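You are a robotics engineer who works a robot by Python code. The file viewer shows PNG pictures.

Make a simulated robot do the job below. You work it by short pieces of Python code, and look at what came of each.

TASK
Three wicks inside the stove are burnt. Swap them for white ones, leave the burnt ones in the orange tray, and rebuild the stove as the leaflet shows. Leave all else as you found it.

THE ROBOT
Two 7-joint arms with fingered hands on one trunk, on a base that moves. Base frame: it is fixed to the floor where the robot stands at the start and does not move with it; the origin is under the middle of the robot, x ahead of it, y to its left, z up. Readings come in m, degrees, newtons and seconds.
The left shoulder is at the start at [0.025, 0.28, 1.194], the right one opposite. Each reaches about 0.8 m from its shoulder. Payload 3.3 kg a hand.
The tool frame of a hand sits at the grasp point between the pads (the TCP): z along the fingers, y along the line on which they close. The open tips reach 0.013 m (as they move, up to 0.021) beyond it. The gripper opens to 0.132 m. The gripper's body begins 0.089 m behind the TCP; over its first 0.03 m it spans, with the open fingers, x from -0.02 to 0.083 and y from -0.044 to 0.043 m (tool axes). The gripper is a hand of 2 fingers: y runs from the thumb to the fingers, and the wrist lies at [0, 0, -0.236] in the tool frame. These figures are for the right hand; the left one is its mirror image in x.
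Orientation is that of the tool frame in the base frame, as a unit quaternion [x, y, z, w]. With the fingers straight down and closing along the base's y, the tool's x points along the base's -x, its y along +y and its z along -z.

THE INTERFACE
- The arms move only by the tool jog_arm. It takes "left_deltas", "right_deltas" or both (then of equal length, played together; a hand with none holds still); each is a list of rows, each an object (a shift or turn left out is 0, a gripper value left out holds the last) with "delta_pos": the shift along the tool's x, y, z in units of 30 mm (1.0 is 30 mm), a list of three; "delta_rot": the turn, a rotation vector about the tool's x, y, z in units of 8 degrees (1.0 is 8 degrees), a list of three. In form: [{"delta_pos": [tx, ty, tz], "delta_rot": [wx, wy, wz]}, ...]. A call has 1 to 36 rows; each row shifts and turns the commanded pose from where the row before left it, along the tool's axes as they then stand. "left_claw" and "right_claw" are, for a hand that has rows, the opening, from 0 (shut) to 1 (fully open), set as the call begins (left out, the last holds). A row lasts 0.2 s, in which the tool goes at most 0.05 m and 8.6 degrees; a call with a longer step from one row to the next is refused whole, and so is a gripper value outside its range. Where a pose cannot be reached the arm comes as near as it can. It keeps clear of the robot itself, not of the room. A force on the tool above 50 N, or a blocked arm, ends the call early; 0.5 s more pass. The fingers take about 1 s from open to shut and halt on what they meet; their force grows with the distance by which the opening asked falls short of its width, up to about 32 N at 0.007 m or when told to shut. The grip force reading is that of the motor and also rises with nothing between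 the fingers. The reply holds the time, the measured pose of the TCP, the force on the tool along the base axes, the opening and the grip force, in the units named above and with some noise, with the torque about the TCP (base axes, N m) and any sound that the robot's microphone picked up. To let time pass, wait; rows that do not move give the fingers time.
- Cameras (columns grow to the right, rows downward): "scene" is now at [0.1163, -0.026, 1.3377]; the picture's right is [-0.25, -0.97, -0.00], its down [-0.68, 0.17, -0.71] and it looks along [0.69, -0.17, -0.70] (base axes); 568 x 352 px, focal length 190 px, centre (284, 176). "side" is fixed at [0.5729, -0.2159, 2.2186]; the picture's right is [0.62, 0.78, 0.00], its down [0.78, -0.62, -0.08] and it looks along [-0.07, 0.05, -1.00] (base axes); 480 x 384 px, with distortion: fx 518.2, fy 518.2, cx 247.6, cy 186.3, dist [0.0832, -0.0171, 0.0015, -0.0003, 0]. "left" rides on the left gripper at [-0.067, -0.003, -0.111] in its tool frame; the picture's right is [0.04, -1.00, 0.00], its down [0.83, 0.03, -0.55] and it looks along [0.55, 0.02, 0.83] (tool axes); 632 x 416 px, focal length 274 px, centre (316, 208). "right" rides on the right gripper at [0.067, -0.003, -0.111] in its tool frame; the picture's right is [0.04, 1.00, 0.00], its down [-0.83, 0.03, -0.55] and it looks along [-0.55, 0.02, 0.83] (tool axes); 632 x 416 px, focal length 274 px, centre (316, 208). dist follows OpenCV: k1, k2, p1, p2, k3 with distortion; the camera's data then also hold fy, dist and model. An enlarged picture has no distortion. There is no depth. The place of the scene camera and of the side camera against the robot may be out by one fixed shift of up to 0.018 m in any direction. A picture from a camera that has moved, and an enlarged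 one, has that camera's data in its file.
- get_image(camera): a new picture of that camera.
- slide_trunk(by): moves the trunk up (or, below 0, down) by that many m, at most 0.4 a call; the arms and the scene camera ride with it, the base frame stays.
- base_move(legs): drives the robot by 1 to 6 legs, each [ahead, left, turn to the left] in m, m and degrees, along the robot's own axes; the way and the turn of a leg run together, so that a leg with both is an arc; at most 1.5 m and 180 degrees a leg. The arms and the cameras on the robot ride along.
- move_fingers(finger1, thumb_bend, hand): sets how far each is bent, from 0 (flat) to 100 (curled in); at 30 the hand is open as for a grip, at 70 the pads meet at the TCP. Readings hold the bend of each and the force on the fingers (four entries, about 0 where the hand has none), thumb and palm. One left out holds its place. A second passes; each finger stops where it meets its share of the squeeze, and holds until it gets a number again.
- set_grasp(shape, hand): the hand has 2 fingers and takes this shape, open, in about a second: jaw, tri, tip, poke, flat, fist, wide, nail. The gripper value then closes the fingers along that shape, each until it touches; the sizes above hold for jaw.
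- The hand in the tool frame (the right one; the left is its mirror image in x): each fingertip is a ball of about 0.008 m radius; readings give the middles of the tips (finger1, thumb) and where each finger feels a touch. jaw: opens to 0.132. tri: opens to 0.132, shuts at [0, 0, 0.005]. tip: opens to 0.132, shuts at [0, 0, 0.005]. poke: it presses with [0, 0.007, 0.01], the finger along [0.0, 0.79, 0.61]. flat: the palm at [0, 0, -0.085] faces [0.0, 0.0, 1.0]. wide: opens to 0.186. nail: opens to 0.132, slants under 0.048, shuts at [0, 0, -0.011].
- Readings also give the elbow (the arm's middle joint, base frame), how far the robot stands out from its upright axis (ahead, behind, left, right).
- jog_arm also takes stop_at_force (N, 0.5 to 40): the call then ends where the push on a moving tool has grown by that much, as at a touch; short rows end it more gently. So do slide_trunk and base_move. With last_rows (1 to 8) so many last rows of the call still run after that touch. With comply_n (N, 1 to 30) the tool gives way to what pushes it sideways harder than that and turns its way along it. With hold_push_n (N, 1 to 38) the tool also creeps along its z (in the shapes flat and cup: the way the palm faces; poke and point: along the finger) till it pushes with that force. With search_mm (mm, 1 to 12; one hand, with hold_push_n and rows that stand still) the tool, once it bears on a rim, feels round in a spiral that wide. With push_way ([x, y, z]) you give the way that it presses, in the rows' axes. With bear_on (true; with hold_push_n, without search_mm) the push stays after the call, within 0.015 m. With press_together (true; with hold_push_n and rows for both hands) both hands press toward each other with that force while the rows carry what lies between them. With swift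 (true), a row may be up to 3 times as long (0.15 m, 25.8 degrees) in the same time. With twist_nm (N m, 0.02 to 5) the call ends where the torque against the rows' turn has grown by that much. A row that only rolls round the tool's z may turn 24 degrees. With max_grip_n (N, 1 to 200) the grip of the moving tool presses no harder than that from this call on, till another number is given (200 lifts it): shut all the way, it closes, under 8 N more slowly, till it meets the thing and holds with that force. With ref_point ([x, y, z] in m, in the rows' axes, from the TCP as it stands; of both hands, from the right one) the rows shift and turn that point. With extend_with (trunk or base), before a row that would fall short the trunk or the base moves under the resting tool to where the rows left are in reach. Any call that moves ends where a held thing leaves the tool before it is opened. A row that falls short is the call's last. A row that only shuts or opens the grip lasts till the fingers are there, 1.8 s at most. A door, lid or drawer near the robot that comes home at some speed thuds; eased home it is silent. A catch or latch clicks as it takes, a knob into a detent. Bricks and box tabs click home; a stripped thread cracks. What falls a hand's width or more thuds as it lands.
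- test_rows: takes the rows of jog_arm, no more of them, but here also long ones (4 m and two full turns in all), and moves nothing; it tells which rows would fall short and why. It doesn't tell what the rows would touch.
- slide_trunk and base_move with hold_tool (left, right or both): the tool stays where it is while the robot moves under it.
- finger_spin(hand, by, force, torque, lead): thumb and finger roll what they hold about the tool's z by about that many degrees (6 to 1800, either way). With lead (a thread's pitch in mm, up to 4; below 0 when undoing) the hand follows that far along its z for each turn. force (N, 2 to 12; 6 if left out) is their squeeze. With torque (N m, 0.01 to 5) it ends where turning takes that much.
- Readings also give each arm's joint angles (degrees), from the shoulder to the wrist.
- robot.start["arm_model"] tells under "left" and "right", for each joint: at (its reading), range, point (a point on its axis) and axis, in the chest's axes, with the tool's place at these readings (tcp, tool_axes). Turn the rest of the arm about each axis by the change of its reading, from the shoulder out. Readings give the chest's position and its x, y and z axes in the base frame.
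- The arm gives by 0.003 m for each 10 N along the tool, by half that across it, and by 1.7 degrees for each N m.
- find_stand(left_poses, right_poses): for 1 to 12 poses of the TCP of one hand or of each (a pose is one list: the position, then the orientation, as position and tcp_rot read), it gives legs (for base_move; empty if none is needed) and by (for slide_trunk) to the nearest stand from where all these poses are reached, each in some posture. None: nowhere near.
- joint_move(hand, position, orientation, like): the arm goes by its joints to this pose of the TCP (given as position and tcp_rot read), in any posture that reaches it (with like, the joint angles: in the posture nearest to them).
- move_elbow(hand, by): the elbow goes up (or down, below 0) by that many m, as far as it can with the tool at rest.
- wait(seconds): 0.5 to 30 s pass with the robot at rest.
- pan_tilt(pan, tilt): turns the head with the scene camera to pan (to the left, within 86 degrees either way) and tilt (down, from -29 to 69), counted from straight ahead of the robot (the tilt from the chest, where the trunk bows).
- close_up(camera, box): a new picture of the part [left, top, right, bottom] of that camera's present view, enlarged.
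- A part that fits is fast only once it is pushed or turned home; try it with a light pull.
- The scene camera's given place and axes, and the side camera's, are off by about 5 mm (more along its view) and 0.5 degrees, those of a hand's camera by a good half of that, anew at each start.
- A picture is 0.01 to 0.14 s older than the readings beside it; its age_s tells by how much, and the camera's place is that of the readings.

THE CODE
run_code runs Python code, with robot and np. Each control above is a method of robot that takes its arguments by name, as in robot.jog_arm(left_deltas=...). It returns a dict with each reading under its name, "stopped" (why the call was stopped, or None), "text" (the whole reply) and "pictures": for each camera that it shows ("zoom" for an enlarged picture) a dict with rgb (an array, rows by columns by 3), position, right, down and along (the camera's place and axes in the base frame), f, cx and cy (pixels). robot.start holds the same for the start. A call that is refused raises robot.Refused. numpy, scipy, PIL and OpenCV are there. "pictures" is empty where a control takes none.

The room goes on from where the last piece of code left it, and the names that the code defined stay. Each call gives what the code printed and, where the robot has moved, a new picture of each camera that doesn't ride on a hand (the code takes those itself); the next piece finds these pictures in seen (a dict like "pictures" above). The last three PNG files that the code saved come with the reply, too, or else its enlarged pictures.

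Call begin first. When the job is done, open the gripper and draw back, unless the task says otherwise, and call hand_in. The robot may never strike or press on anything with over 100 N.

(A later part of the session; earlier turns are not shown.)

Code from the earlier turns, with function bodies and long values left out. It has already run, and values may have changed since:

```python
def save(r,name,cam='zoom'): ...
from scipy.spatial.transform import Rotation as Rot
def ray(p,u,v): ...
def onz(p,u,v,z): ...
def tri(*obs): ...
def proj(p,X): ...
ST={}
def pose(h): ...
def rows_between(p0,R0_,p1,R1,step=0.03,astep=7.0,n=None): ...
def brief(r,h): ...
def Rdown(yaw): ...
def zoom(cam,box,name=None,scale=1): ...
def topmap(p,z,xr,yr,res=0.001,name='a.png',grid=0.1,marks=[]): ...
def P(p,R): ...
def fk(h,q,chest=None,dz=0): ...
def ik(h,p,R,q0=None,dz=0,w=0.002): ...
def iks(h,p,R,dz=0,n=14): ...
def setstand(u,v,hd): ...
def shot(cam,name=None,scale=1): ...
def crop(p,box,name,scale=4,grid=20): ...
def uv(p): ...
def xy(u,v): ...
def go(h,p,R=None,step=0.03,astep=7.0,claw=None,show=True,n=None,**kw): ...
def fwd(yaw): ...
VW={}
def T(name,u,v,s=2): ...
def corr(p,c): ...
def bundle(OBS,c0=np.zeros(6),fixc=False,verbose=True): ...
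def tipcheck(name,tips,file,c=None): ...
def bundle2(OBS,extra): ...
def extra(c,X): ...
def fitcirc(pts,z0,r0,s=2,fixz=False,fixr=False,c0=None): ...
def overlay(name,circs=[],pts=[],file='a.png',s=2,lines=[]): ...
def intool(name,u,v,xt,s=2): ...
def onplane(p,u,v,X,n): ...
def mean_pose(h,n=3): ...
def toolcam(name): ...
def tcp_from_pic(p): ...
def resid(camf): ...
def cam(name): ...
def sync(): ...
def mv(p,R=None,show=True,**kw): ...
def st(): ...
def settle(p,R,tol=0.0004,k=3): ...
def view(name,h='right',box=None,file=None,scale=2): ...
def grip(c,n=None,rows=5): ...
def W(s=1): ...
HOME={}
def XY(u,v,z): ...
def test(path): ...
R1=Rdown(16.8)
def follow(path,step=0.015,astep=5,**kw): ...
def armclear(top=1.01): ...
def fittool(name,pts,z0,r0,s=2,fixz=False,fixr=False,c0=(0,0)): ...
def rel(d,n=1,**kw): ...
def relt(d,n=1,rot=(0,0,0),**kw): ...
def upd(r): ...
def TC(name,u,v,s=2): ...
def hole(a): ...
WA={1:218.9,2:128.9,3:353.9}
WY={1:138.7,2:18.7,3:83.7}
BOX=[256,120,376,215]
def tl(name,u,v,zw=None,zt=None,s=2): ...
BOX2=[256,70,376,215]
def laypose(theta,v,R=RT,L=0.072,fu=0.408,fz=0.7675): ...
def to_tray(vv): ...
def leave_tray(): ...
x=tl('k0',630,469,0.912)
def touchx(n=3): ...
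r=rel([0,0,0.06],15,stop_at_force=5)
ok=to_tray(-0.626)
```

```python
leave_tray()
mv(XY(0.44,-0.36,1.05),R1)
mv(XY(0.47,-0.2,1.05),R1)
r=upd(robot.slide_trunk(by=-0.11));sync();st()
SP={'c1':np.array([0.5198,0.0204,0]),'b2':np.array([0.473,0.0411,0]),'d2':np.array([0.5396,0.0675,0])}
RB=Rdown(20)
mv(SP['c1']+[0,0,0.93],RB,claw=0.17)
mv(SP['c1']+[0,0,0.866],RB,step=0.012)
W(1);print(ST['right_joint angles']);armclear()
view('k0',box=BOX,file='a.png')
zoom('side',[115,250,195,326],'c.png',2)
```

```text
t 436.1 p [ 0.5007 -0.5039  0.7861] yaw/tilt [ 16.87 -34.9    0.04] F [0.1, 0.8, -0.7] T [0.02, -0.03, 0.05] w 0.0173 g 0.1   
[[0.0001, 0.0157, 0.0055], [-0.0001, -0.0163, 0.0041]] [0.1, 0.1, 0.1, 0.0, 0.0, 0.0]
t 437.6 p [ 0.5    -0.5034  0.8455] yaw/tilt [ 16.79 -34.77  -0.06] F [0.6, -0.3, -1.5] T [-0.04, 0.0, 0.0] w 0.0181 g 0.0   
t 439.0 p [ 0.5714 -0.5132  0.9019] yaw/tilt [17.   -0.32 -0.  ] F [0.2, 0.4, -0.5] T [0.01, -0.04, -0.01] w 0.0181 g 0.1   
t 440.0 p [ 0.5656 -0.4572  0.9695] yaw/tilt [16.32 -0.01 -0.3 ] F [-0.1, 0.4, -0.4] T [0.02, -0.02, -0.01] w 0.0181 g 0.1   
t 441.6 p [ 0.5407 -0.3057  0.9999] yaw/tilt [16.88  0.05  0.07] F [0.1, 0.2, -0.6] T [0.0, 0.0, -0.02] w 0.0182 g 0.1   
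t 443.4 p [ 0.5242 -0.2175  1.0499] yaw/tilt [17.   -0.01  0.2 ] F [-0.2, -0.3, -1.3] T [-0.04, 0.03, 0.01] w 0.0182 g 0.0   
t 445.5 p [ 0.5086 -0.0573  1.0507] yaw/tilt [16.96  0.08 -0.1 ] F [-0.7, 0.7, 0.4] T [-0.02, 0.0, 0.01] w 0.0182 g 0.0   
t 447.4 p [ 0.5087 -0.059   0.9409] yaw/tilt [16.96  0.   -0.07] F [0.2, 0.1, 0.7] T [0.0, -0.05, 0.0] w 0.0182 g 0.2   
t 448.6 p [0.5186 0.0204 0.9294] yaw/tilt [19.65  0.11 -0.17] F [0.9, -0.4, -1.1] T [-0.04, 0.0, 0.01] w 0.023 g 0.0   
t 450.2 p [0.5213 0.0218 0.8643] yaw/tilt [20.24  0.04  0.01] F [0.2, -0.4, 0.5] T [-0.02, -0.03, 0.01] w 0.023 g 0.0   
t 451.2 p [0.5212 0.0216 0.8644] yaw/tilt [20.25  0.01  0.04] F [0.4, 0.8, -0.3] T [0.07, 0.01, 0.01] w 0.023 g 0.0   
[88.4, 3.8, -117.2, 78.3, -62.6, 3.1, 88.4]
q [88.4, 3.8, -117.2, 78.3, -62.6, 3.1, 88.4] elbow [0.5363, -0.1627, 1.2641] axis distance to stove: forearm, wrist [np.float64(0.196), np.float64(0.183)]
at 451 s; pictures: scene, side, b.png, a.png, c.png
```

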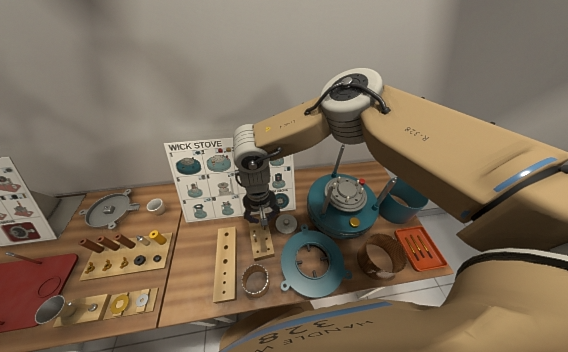

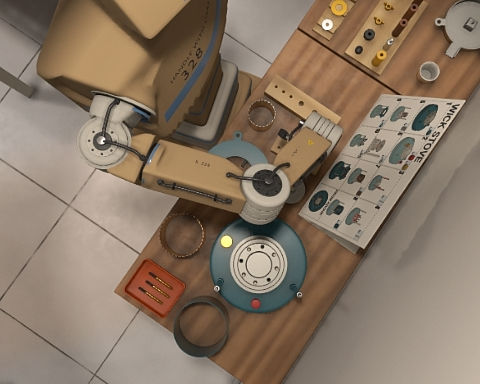

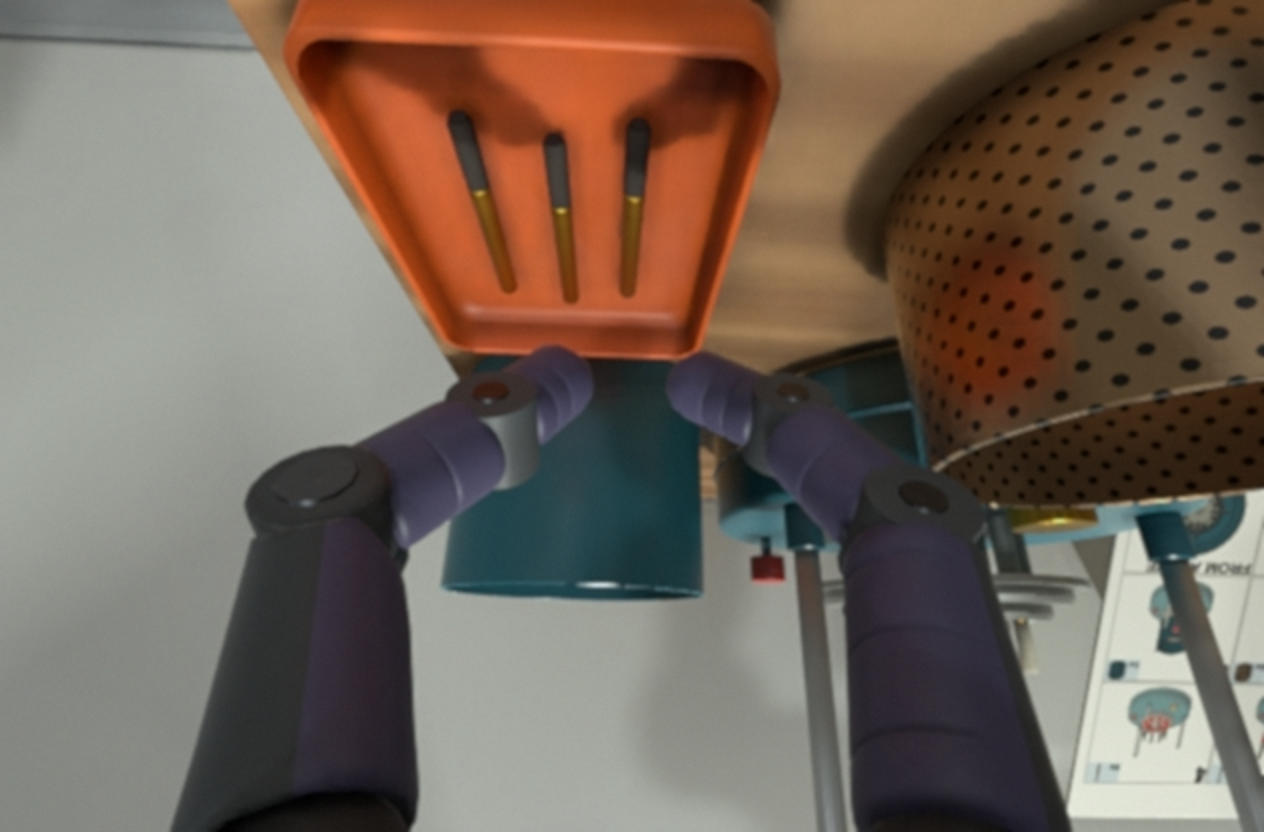

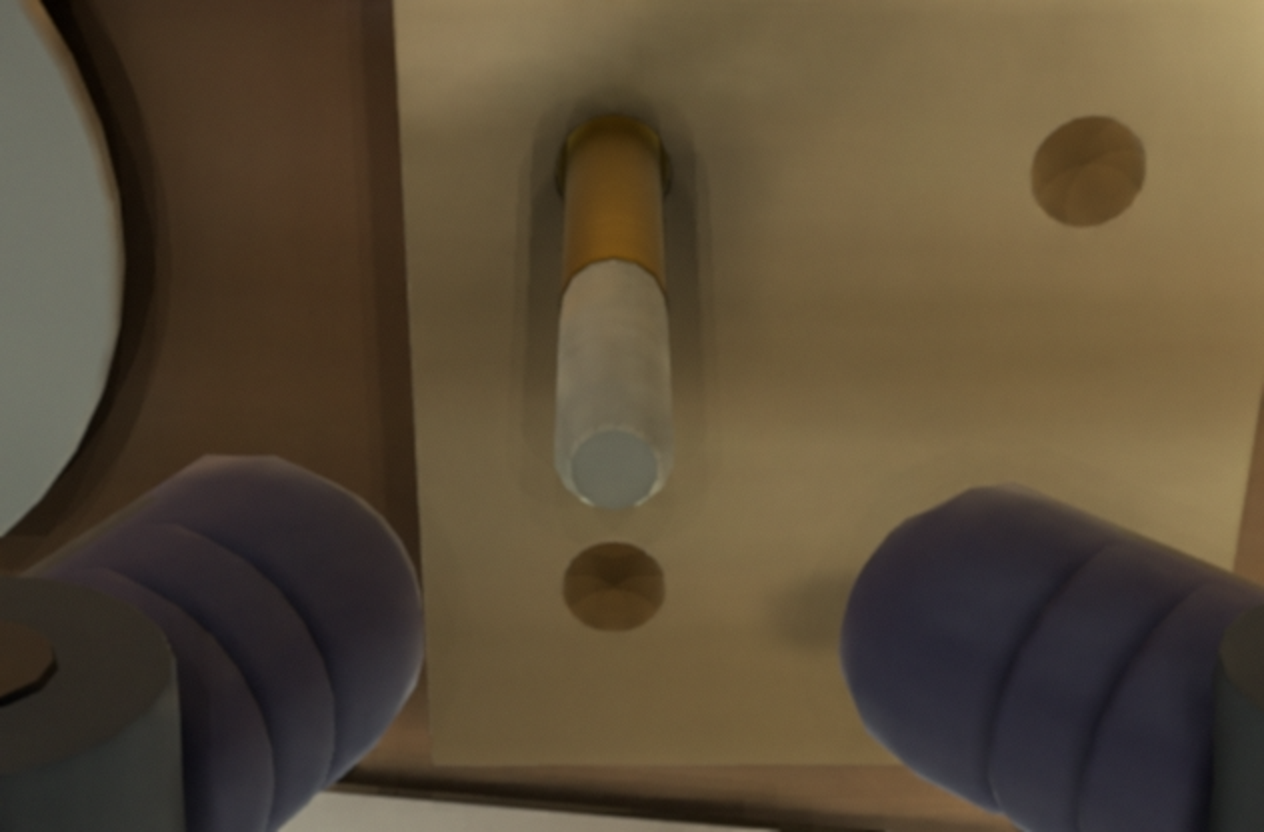

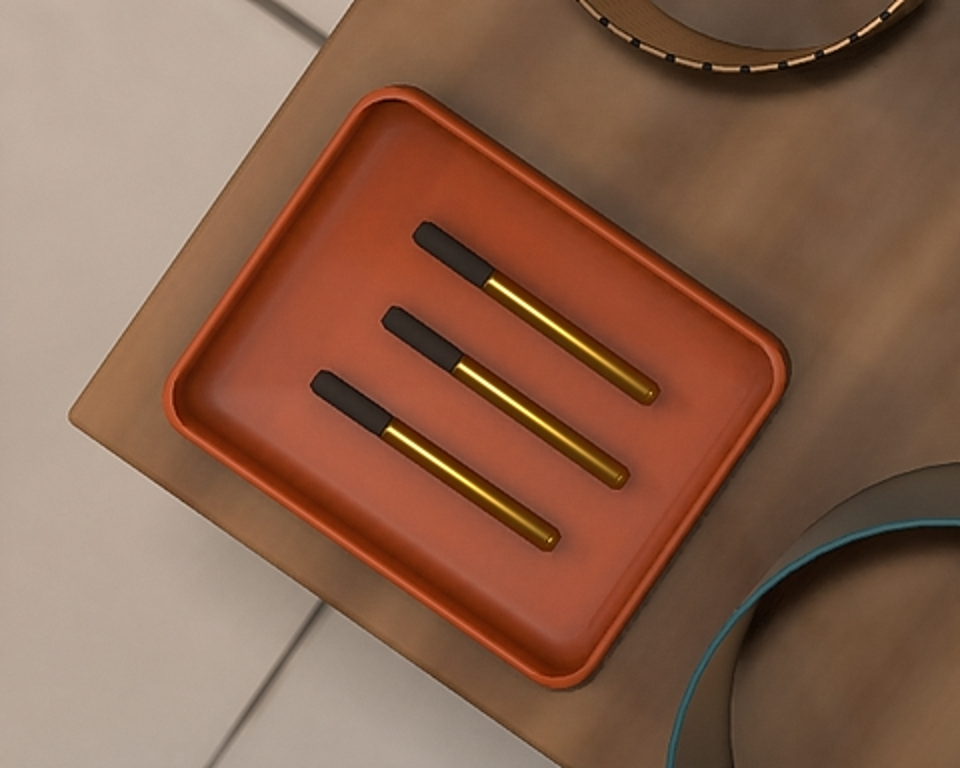

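```python
def approach_wick(tip,ztop,depth=0.005):
    x=tl('k0',*tip,ztop);print('tip',x)
    relt([x[0]-0.0006,x[1]-0.0012,0],1)
    relt([0,0,x[2]+depth],8,stop_at_force=3)
    W(0.5)
    view('k1',box=BOX,file='a.png')
print(tl('k0',613,170,0.793))
approach_wick((614,467),0.8425)
grip(0,5,5);touchx()
view('k2',box=BOX,file='b.png')
```

```text
[ 0.0013 -0.0004  0.0714]
tip [ 0.0009 -0.0002  0.0219]
t 451.6 p [0.52   0.0217 0.8652] yaw/tilt [20.13  0.02  0.1 ] F [-0.5, 0.1, 0.7] T [-0.03, -0.01, 0.0] w 0.023 g 0.1   
t 453.5 p [0.521  0.0204 0.8385] yaw/tilt [20.15  0.05  0.19] F [0.5, 0.4, 0.8] T [0.0, 0.01, 0.02] w 0.023 g 0.1   
t 454.0 p [0.5209 0.0202 0.8386] yaw/tilt [20.13  0.04  0.19] F [-0.3, -0.4, -0.6] T [0.01, 0.0, 0.01] w 0.023 g 0.0   
t 455.8 p [0.5209 0.0202 0.8387] yaw/tilt [20.12  0.05  0.19] F [-0.8, 0.7, -0.6] T [-0.01, -0.01, 0.02] w 0.0021 g 4.7   
[[0.0002, 0.0089, 0.0049], [0.0, -0.011, 0.0056]] [5.1, 0.0, 0.0, 0.1, 5.0, 0.0]
touch mean [ 0.0009  0.0036  0.0052 -0.0003 -0.0035  0.0051] x [ 0.0007  0.0002  0.0009 -0.0005  0.001  -0.0005] w 0.0021 g 5.4
at 457 s; pictures: scene, side, a.png, b.png
```

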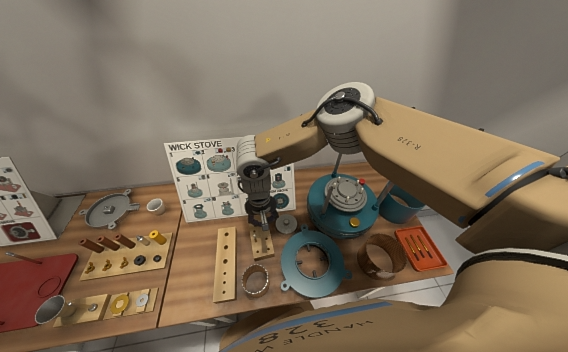

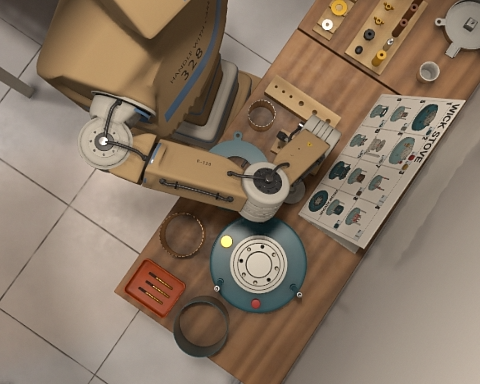

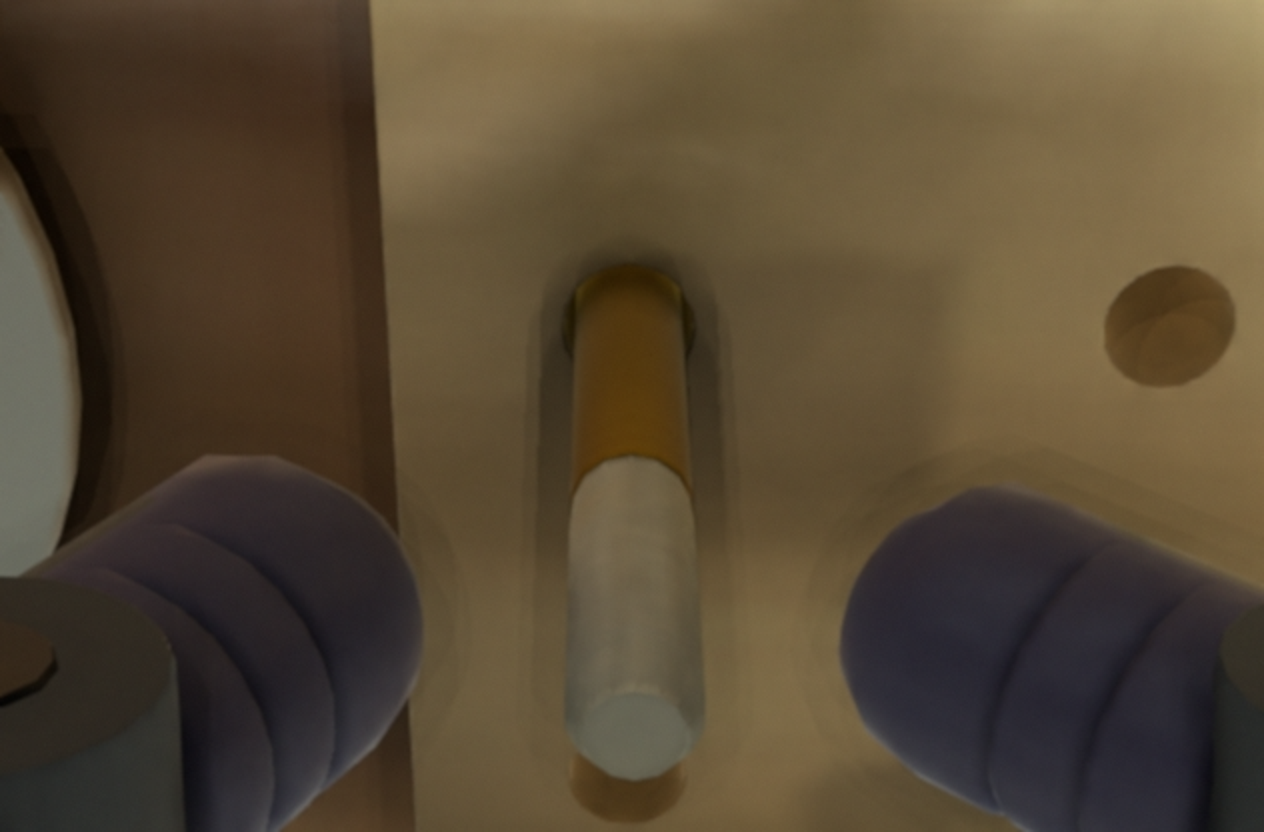

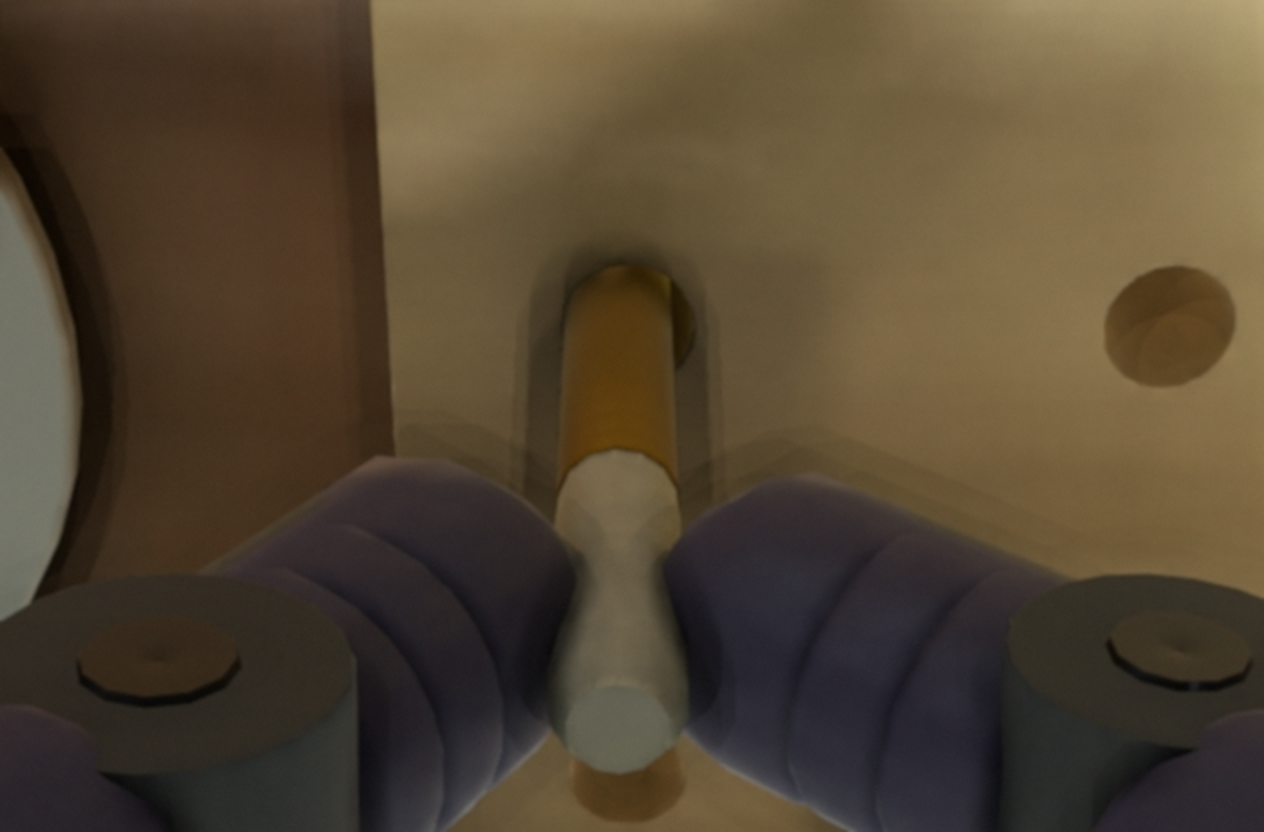

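```python
BOX3=[276,115,356,168]
def carry_wick(k):
    r=rel([0,0,0.04],8,stop_at_force=3)
    if r['stopped']: return False
    t,R=sync()
    rows=[]
    pth=[(XY(0.49,-0.15,1.09),RB),(hole(WA[k])+[0,0,1.10],Rdown(WY[k])),(hole(WA[k])+[0,0,1.0],Rdown(WY[k]))]
    for p_,R_ in pth:
        r=mv(p_,R_,step=0.03,astep=8)
        if r['stopped'] or 'right_touch' not in ST: return False
    mv(hole(WA[k])+[0,0,0.969],Rdown(WY[k]),step=0.008)
    W(0.5);print(ST.get('right_touch'))
    return True
ok=carry_wick(2)
view('i0',box=BOX3,file='a.png')
view('i0w',box=BOX2,file='b.png')
```

```text
t 459.4 p [0.52   0.0201 0.8769] yaw/tilt [20.17  0.04  0.16] F [-0.4, -0.1, -0.1] T [0.0, -0.03, 0.02] w 0.0021 g 5.0   
t 461.6 p [ 0.5117 -0.0032  1.0924] yaw/tilt [20.15 -0.03  0.2 ] F [-0.3, 0.3, 0.8] T [-0.03, 0.0, -0.04] w 0.0025 g 5.0   
t 463.9 p [ 0.6342 -0.2177  1.0989] yaw/tilt [18.61 -0.   -0.27] F [-0.4, -0.4, 0.6] T [-0.03, -0.03, -0.02] w 0.0025 g 5.5   
t 466.0 p [ 0.6345 -0.2122  1.0018] yaw/tilt [18.66 -0.07  0.02] F [-0.4, -0.1, -0.5] T [-0.01, 0.02, 0.03] w 0.0024 g 5.0   
t 467.3 p [ 0.6321 -0.2154  0.9679] yaw/tilt [18.7  -0.    0.04] F [-0.8, 0.5, -0.8] T [0.02, 0.0, -0.01] w 0.0024 g 4.9   
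t 467.8 p [ 0.6322 -0.2155  0.9681] yaw/tilt [18.69 -0.06  0.05] F [-0.1, -0.4, 0.3] T [0.02, -0.02, 0.02] w 0.0024 g 5.6   
[[0.0013, 0.0029, 0.0051], [-0.0002, -0.0035, 0.0054]]
at 468 s; pictures: scene, side, a.png, b.png
```

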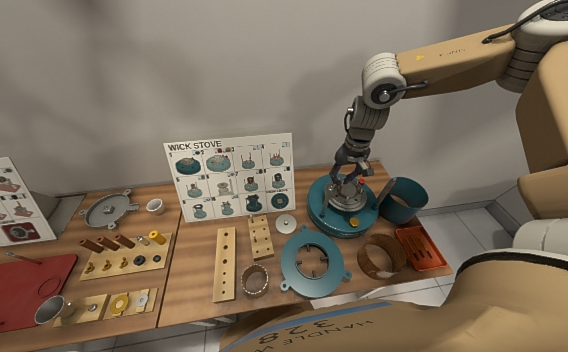

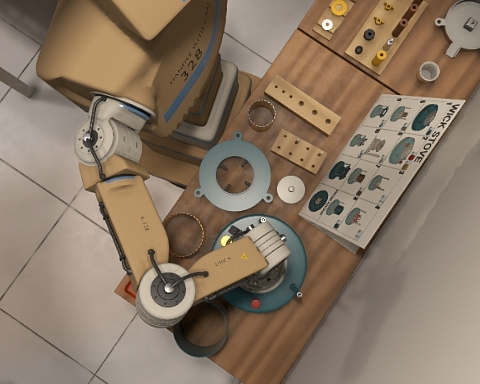

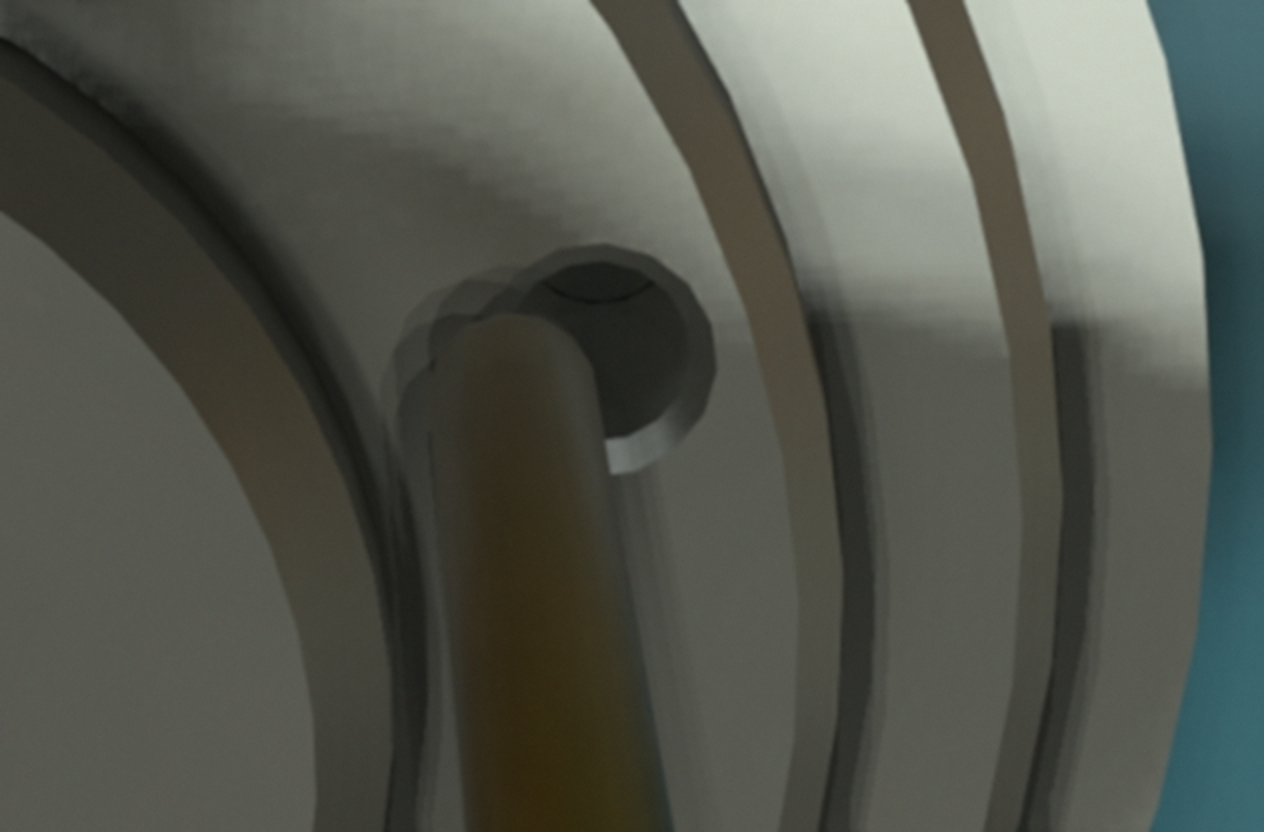

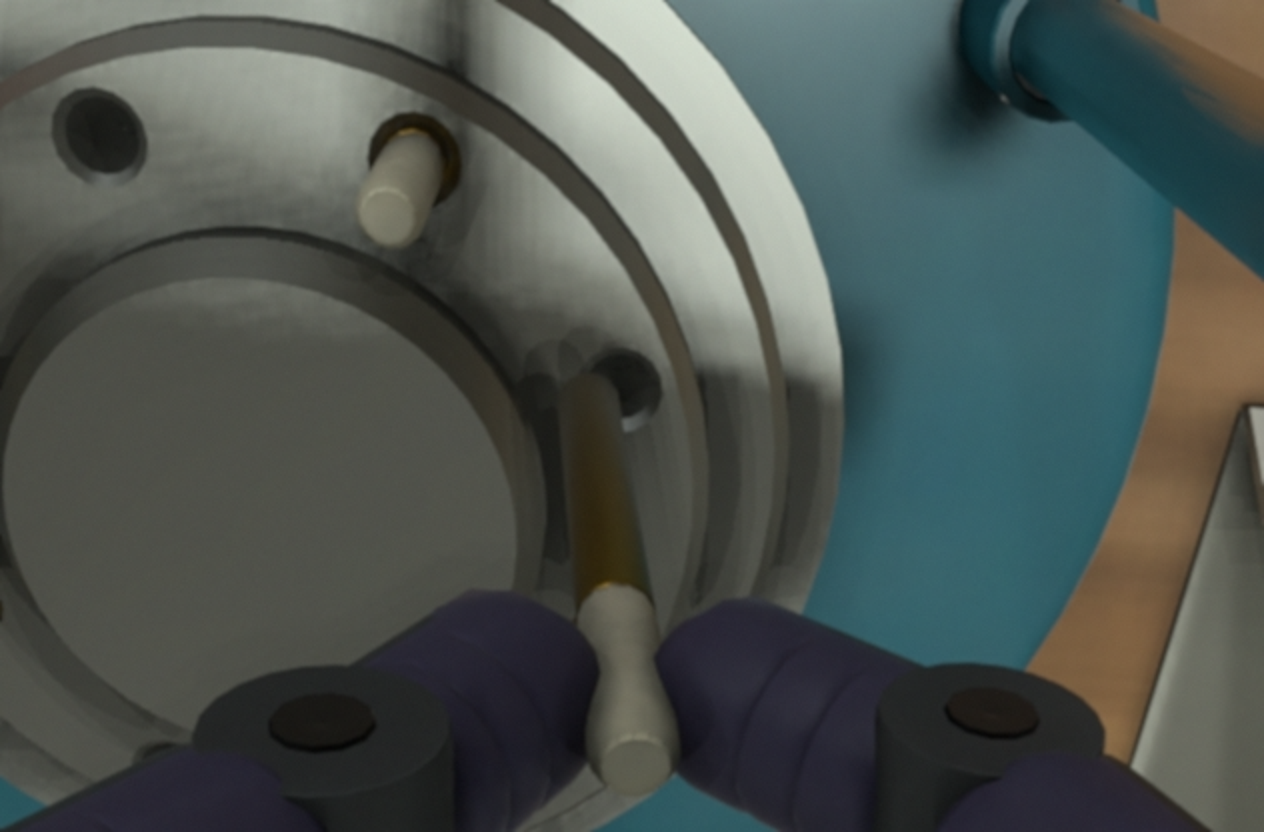

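```python
def align_wick(name,foot,holepx,wname,top,zf=0.0755,rot=True):
    t,R=VW[name]['tcp']
    F=tl(name,*foot,zt=zf);H=tl(name,*holepx,zw=0.887);Tp=tl(wname,*top,zt=zf-0.0795)
    print('foot',F,'hole',H,'top',Tp)
    ax=(F-Tp)/np.linalg.norm(F-Tp);dn=R.inv().apply([0,0,-1])
    rv=np.cross(ax,dn) if rot else np.zeros(3)
    print('tilt deg',np.degrees(np.cross(ax,dn)))
    Fn=Rot.from_rotvec(rv).apply(F)
    d=H-Fn;d=d-dn*(d@dn);print('shift',d,'gap',(H-Fn)@dn)
    return d,np.degrees(rv)
d,rv=align_wick('i0',(514,388),(602,359),'i0w',(634,762))
relt(d,2,rot=rv);W(0.5)
view('i1',box=BOX3,file='a.png');view('i1w',box=BOX2,file='b.png');print(ST.get('right_touch'))
```

```text
foot [-0.0005 -0.004   0.0755] hole [-0.001  -0.0002  0.0811] top [-0.0004  0.0009 -0.004 ]
tilt deg [-3.5154  0.1058  0.0038]
shift [-0.0007 -0.0008 -0.    ] gap 0.005512437069329568
t 468.6 p [ 0.6344 -0.2171  0.9674] yaw/tilt [18.84  0.02  3.6 ] F [-0.3, 0.0, 0.2] T [-0.02, -0.06, -0.02] w 0.0024 g 4.9   
t 469.1 p [ 0.6344 -0.2161  0.9688] yaw/tilt [18.77 -0.12  3.58] F [0.2, 0.4, 0.0] T [0.02, -0.02, 0.0] w 0.0024 g 5.2   
[[0.0013, 0.0028, 0.0054], [0.0002, -0.0034, 0.0053]]
at 469 s; pictures: scene, side, a.png, b.png
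```

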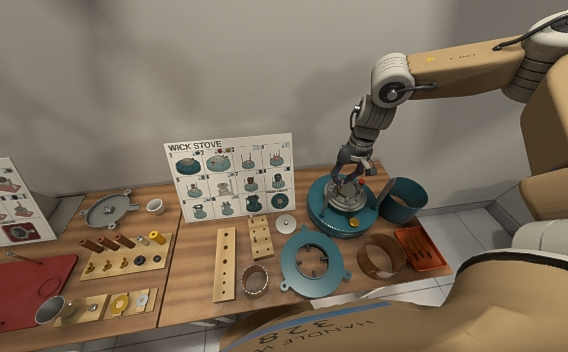

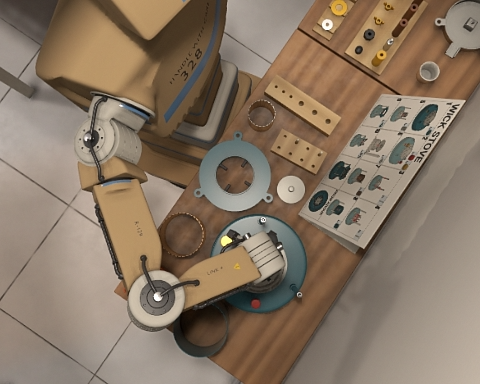

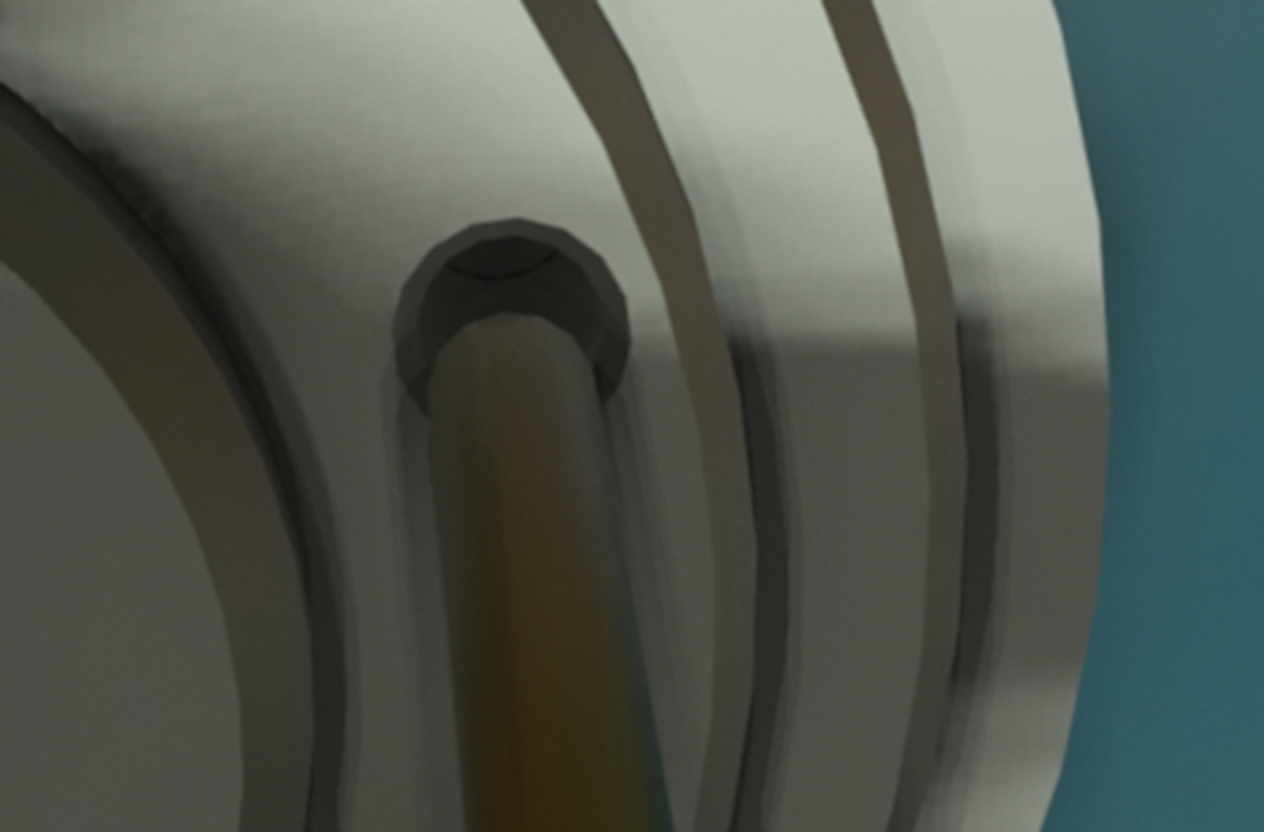

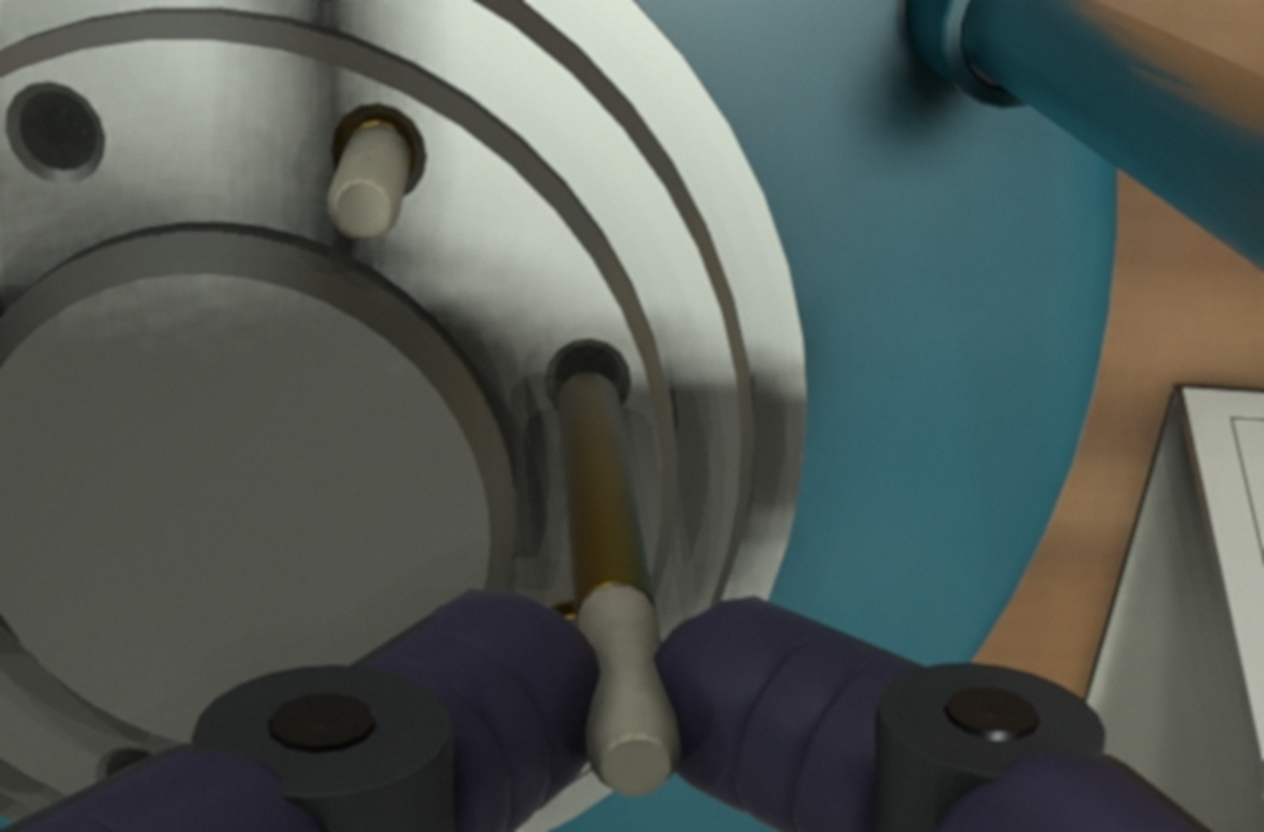

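```python
r=rel([0,0,-0.012],8,stop_at_force=2)
print(ST.get('right_touch'))
view('i2',box=BOX3,file='a.png');view('i2w',box=BOX2,file='b.png')
```

```text
t 471.0 p [ 0.6316 -0.2171  0.956 ] yaw/tilt [18.78  0.02  3.43] F [-0.1, 0.4, -0.1] T [-0.01, 0.03, 0.01] w 0.0035 g 4.9   
[[0.0016, 0.003, 0.0052], [0.0002, -0.0041, 0.0052]]
at 471 s; pictures: scene, side, a.png, b.png
```

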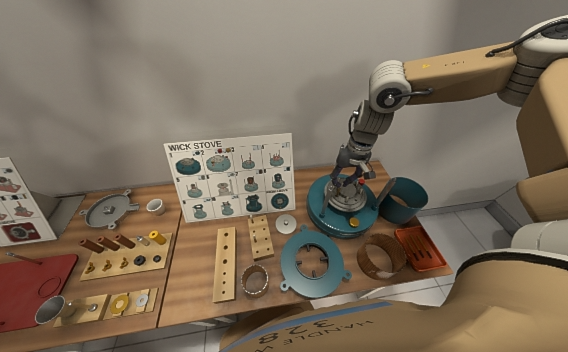

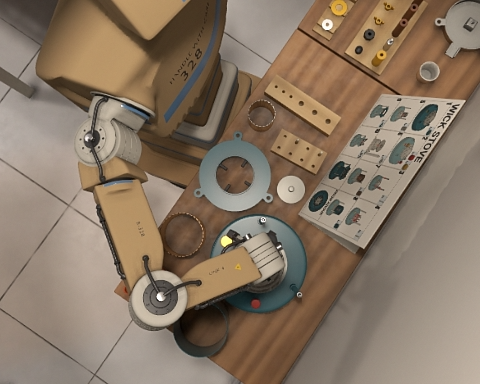

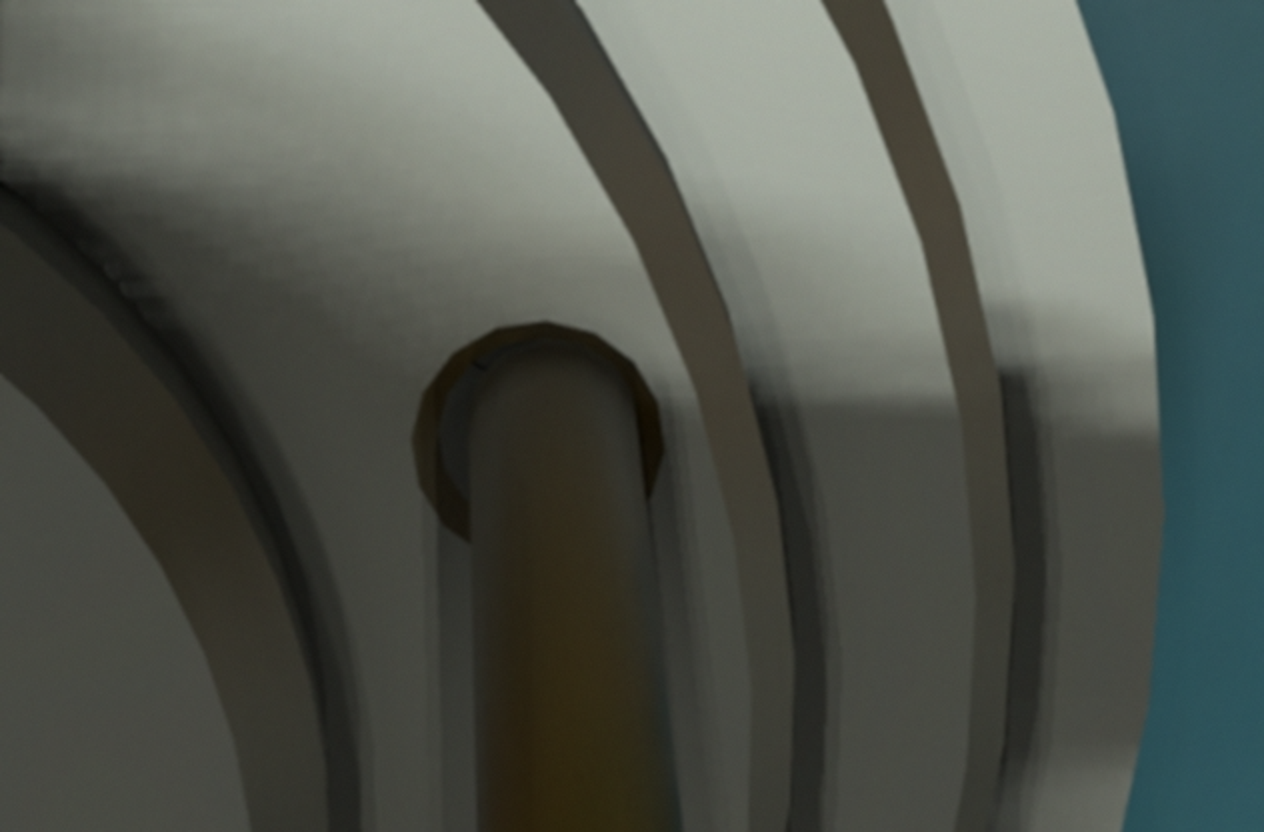

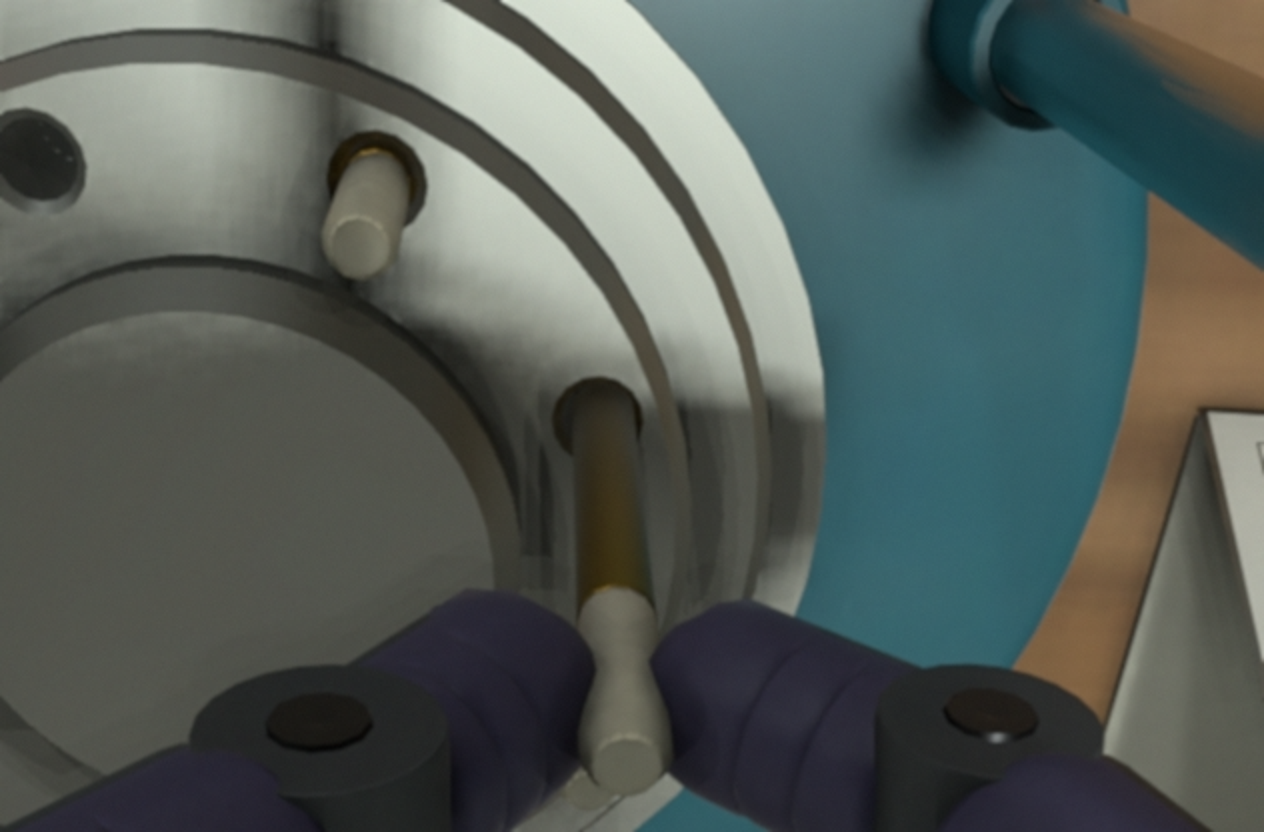

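```python
r=rel([0,0,-0.044],15,stop_at_force=3)
print(ST.get('right_touch'))
view('i3',box=BOX,file='b.png')
if not r['stopped'] or sync()[0][2]<0.916:
    grip(0.13,None,4)
    rel([0,0,0.025],4)
    W(0.5)
view('i4',box=BOX,file='a.png')
zoom('scene',[310,160,385,235],'c.png',2)
```

```text
t 474.5 p [ 0.6336 -0.2163  0.9122] yaw/tilt [18.73 -0.06  3.6 ] F [0.5, 0.2, 0.6] T [0.04, 0.04, 0.01] w 0.0038 g 5.3   
[[0.0011, 0.0022, 0.0054], [0.0, -0.0042, 0.0056]]
t 476.0 p [ 0.6337 -0.2165  0.9123] yaw/tilt [18.71 -0.08  3.61] F [0.7, 0.0, 0.4] T [-0.06, -0.01, 0.01] w 0.0166 g 0.1   
[[0.0002, 0.0164, 0.0053], [-0.0001, -0.017, 0.0047]] [0.0, 0.0, 0.0, 0.0, 0.1, 0.0]
t 477.2 p [ 0.6334 -0.2154  0.9365] yaw/tilt [18.81 -0.02  3.54] F [-0.1, 0.2, -0.1] T [-0.01, 0.0, -0.02] w 0.0166 g 0.1   
t 477.7 p [ 0.6336 -0.2156  0.9363] yaw/tilt [18.81 -0.    3.51] F [-0.5, 0.3, -0.8] T [-0.05, 0.02, 0.01] w 0.0166 g 0.1
at 478 s; pictures: scene, side, b.png, a.png, c.png
```

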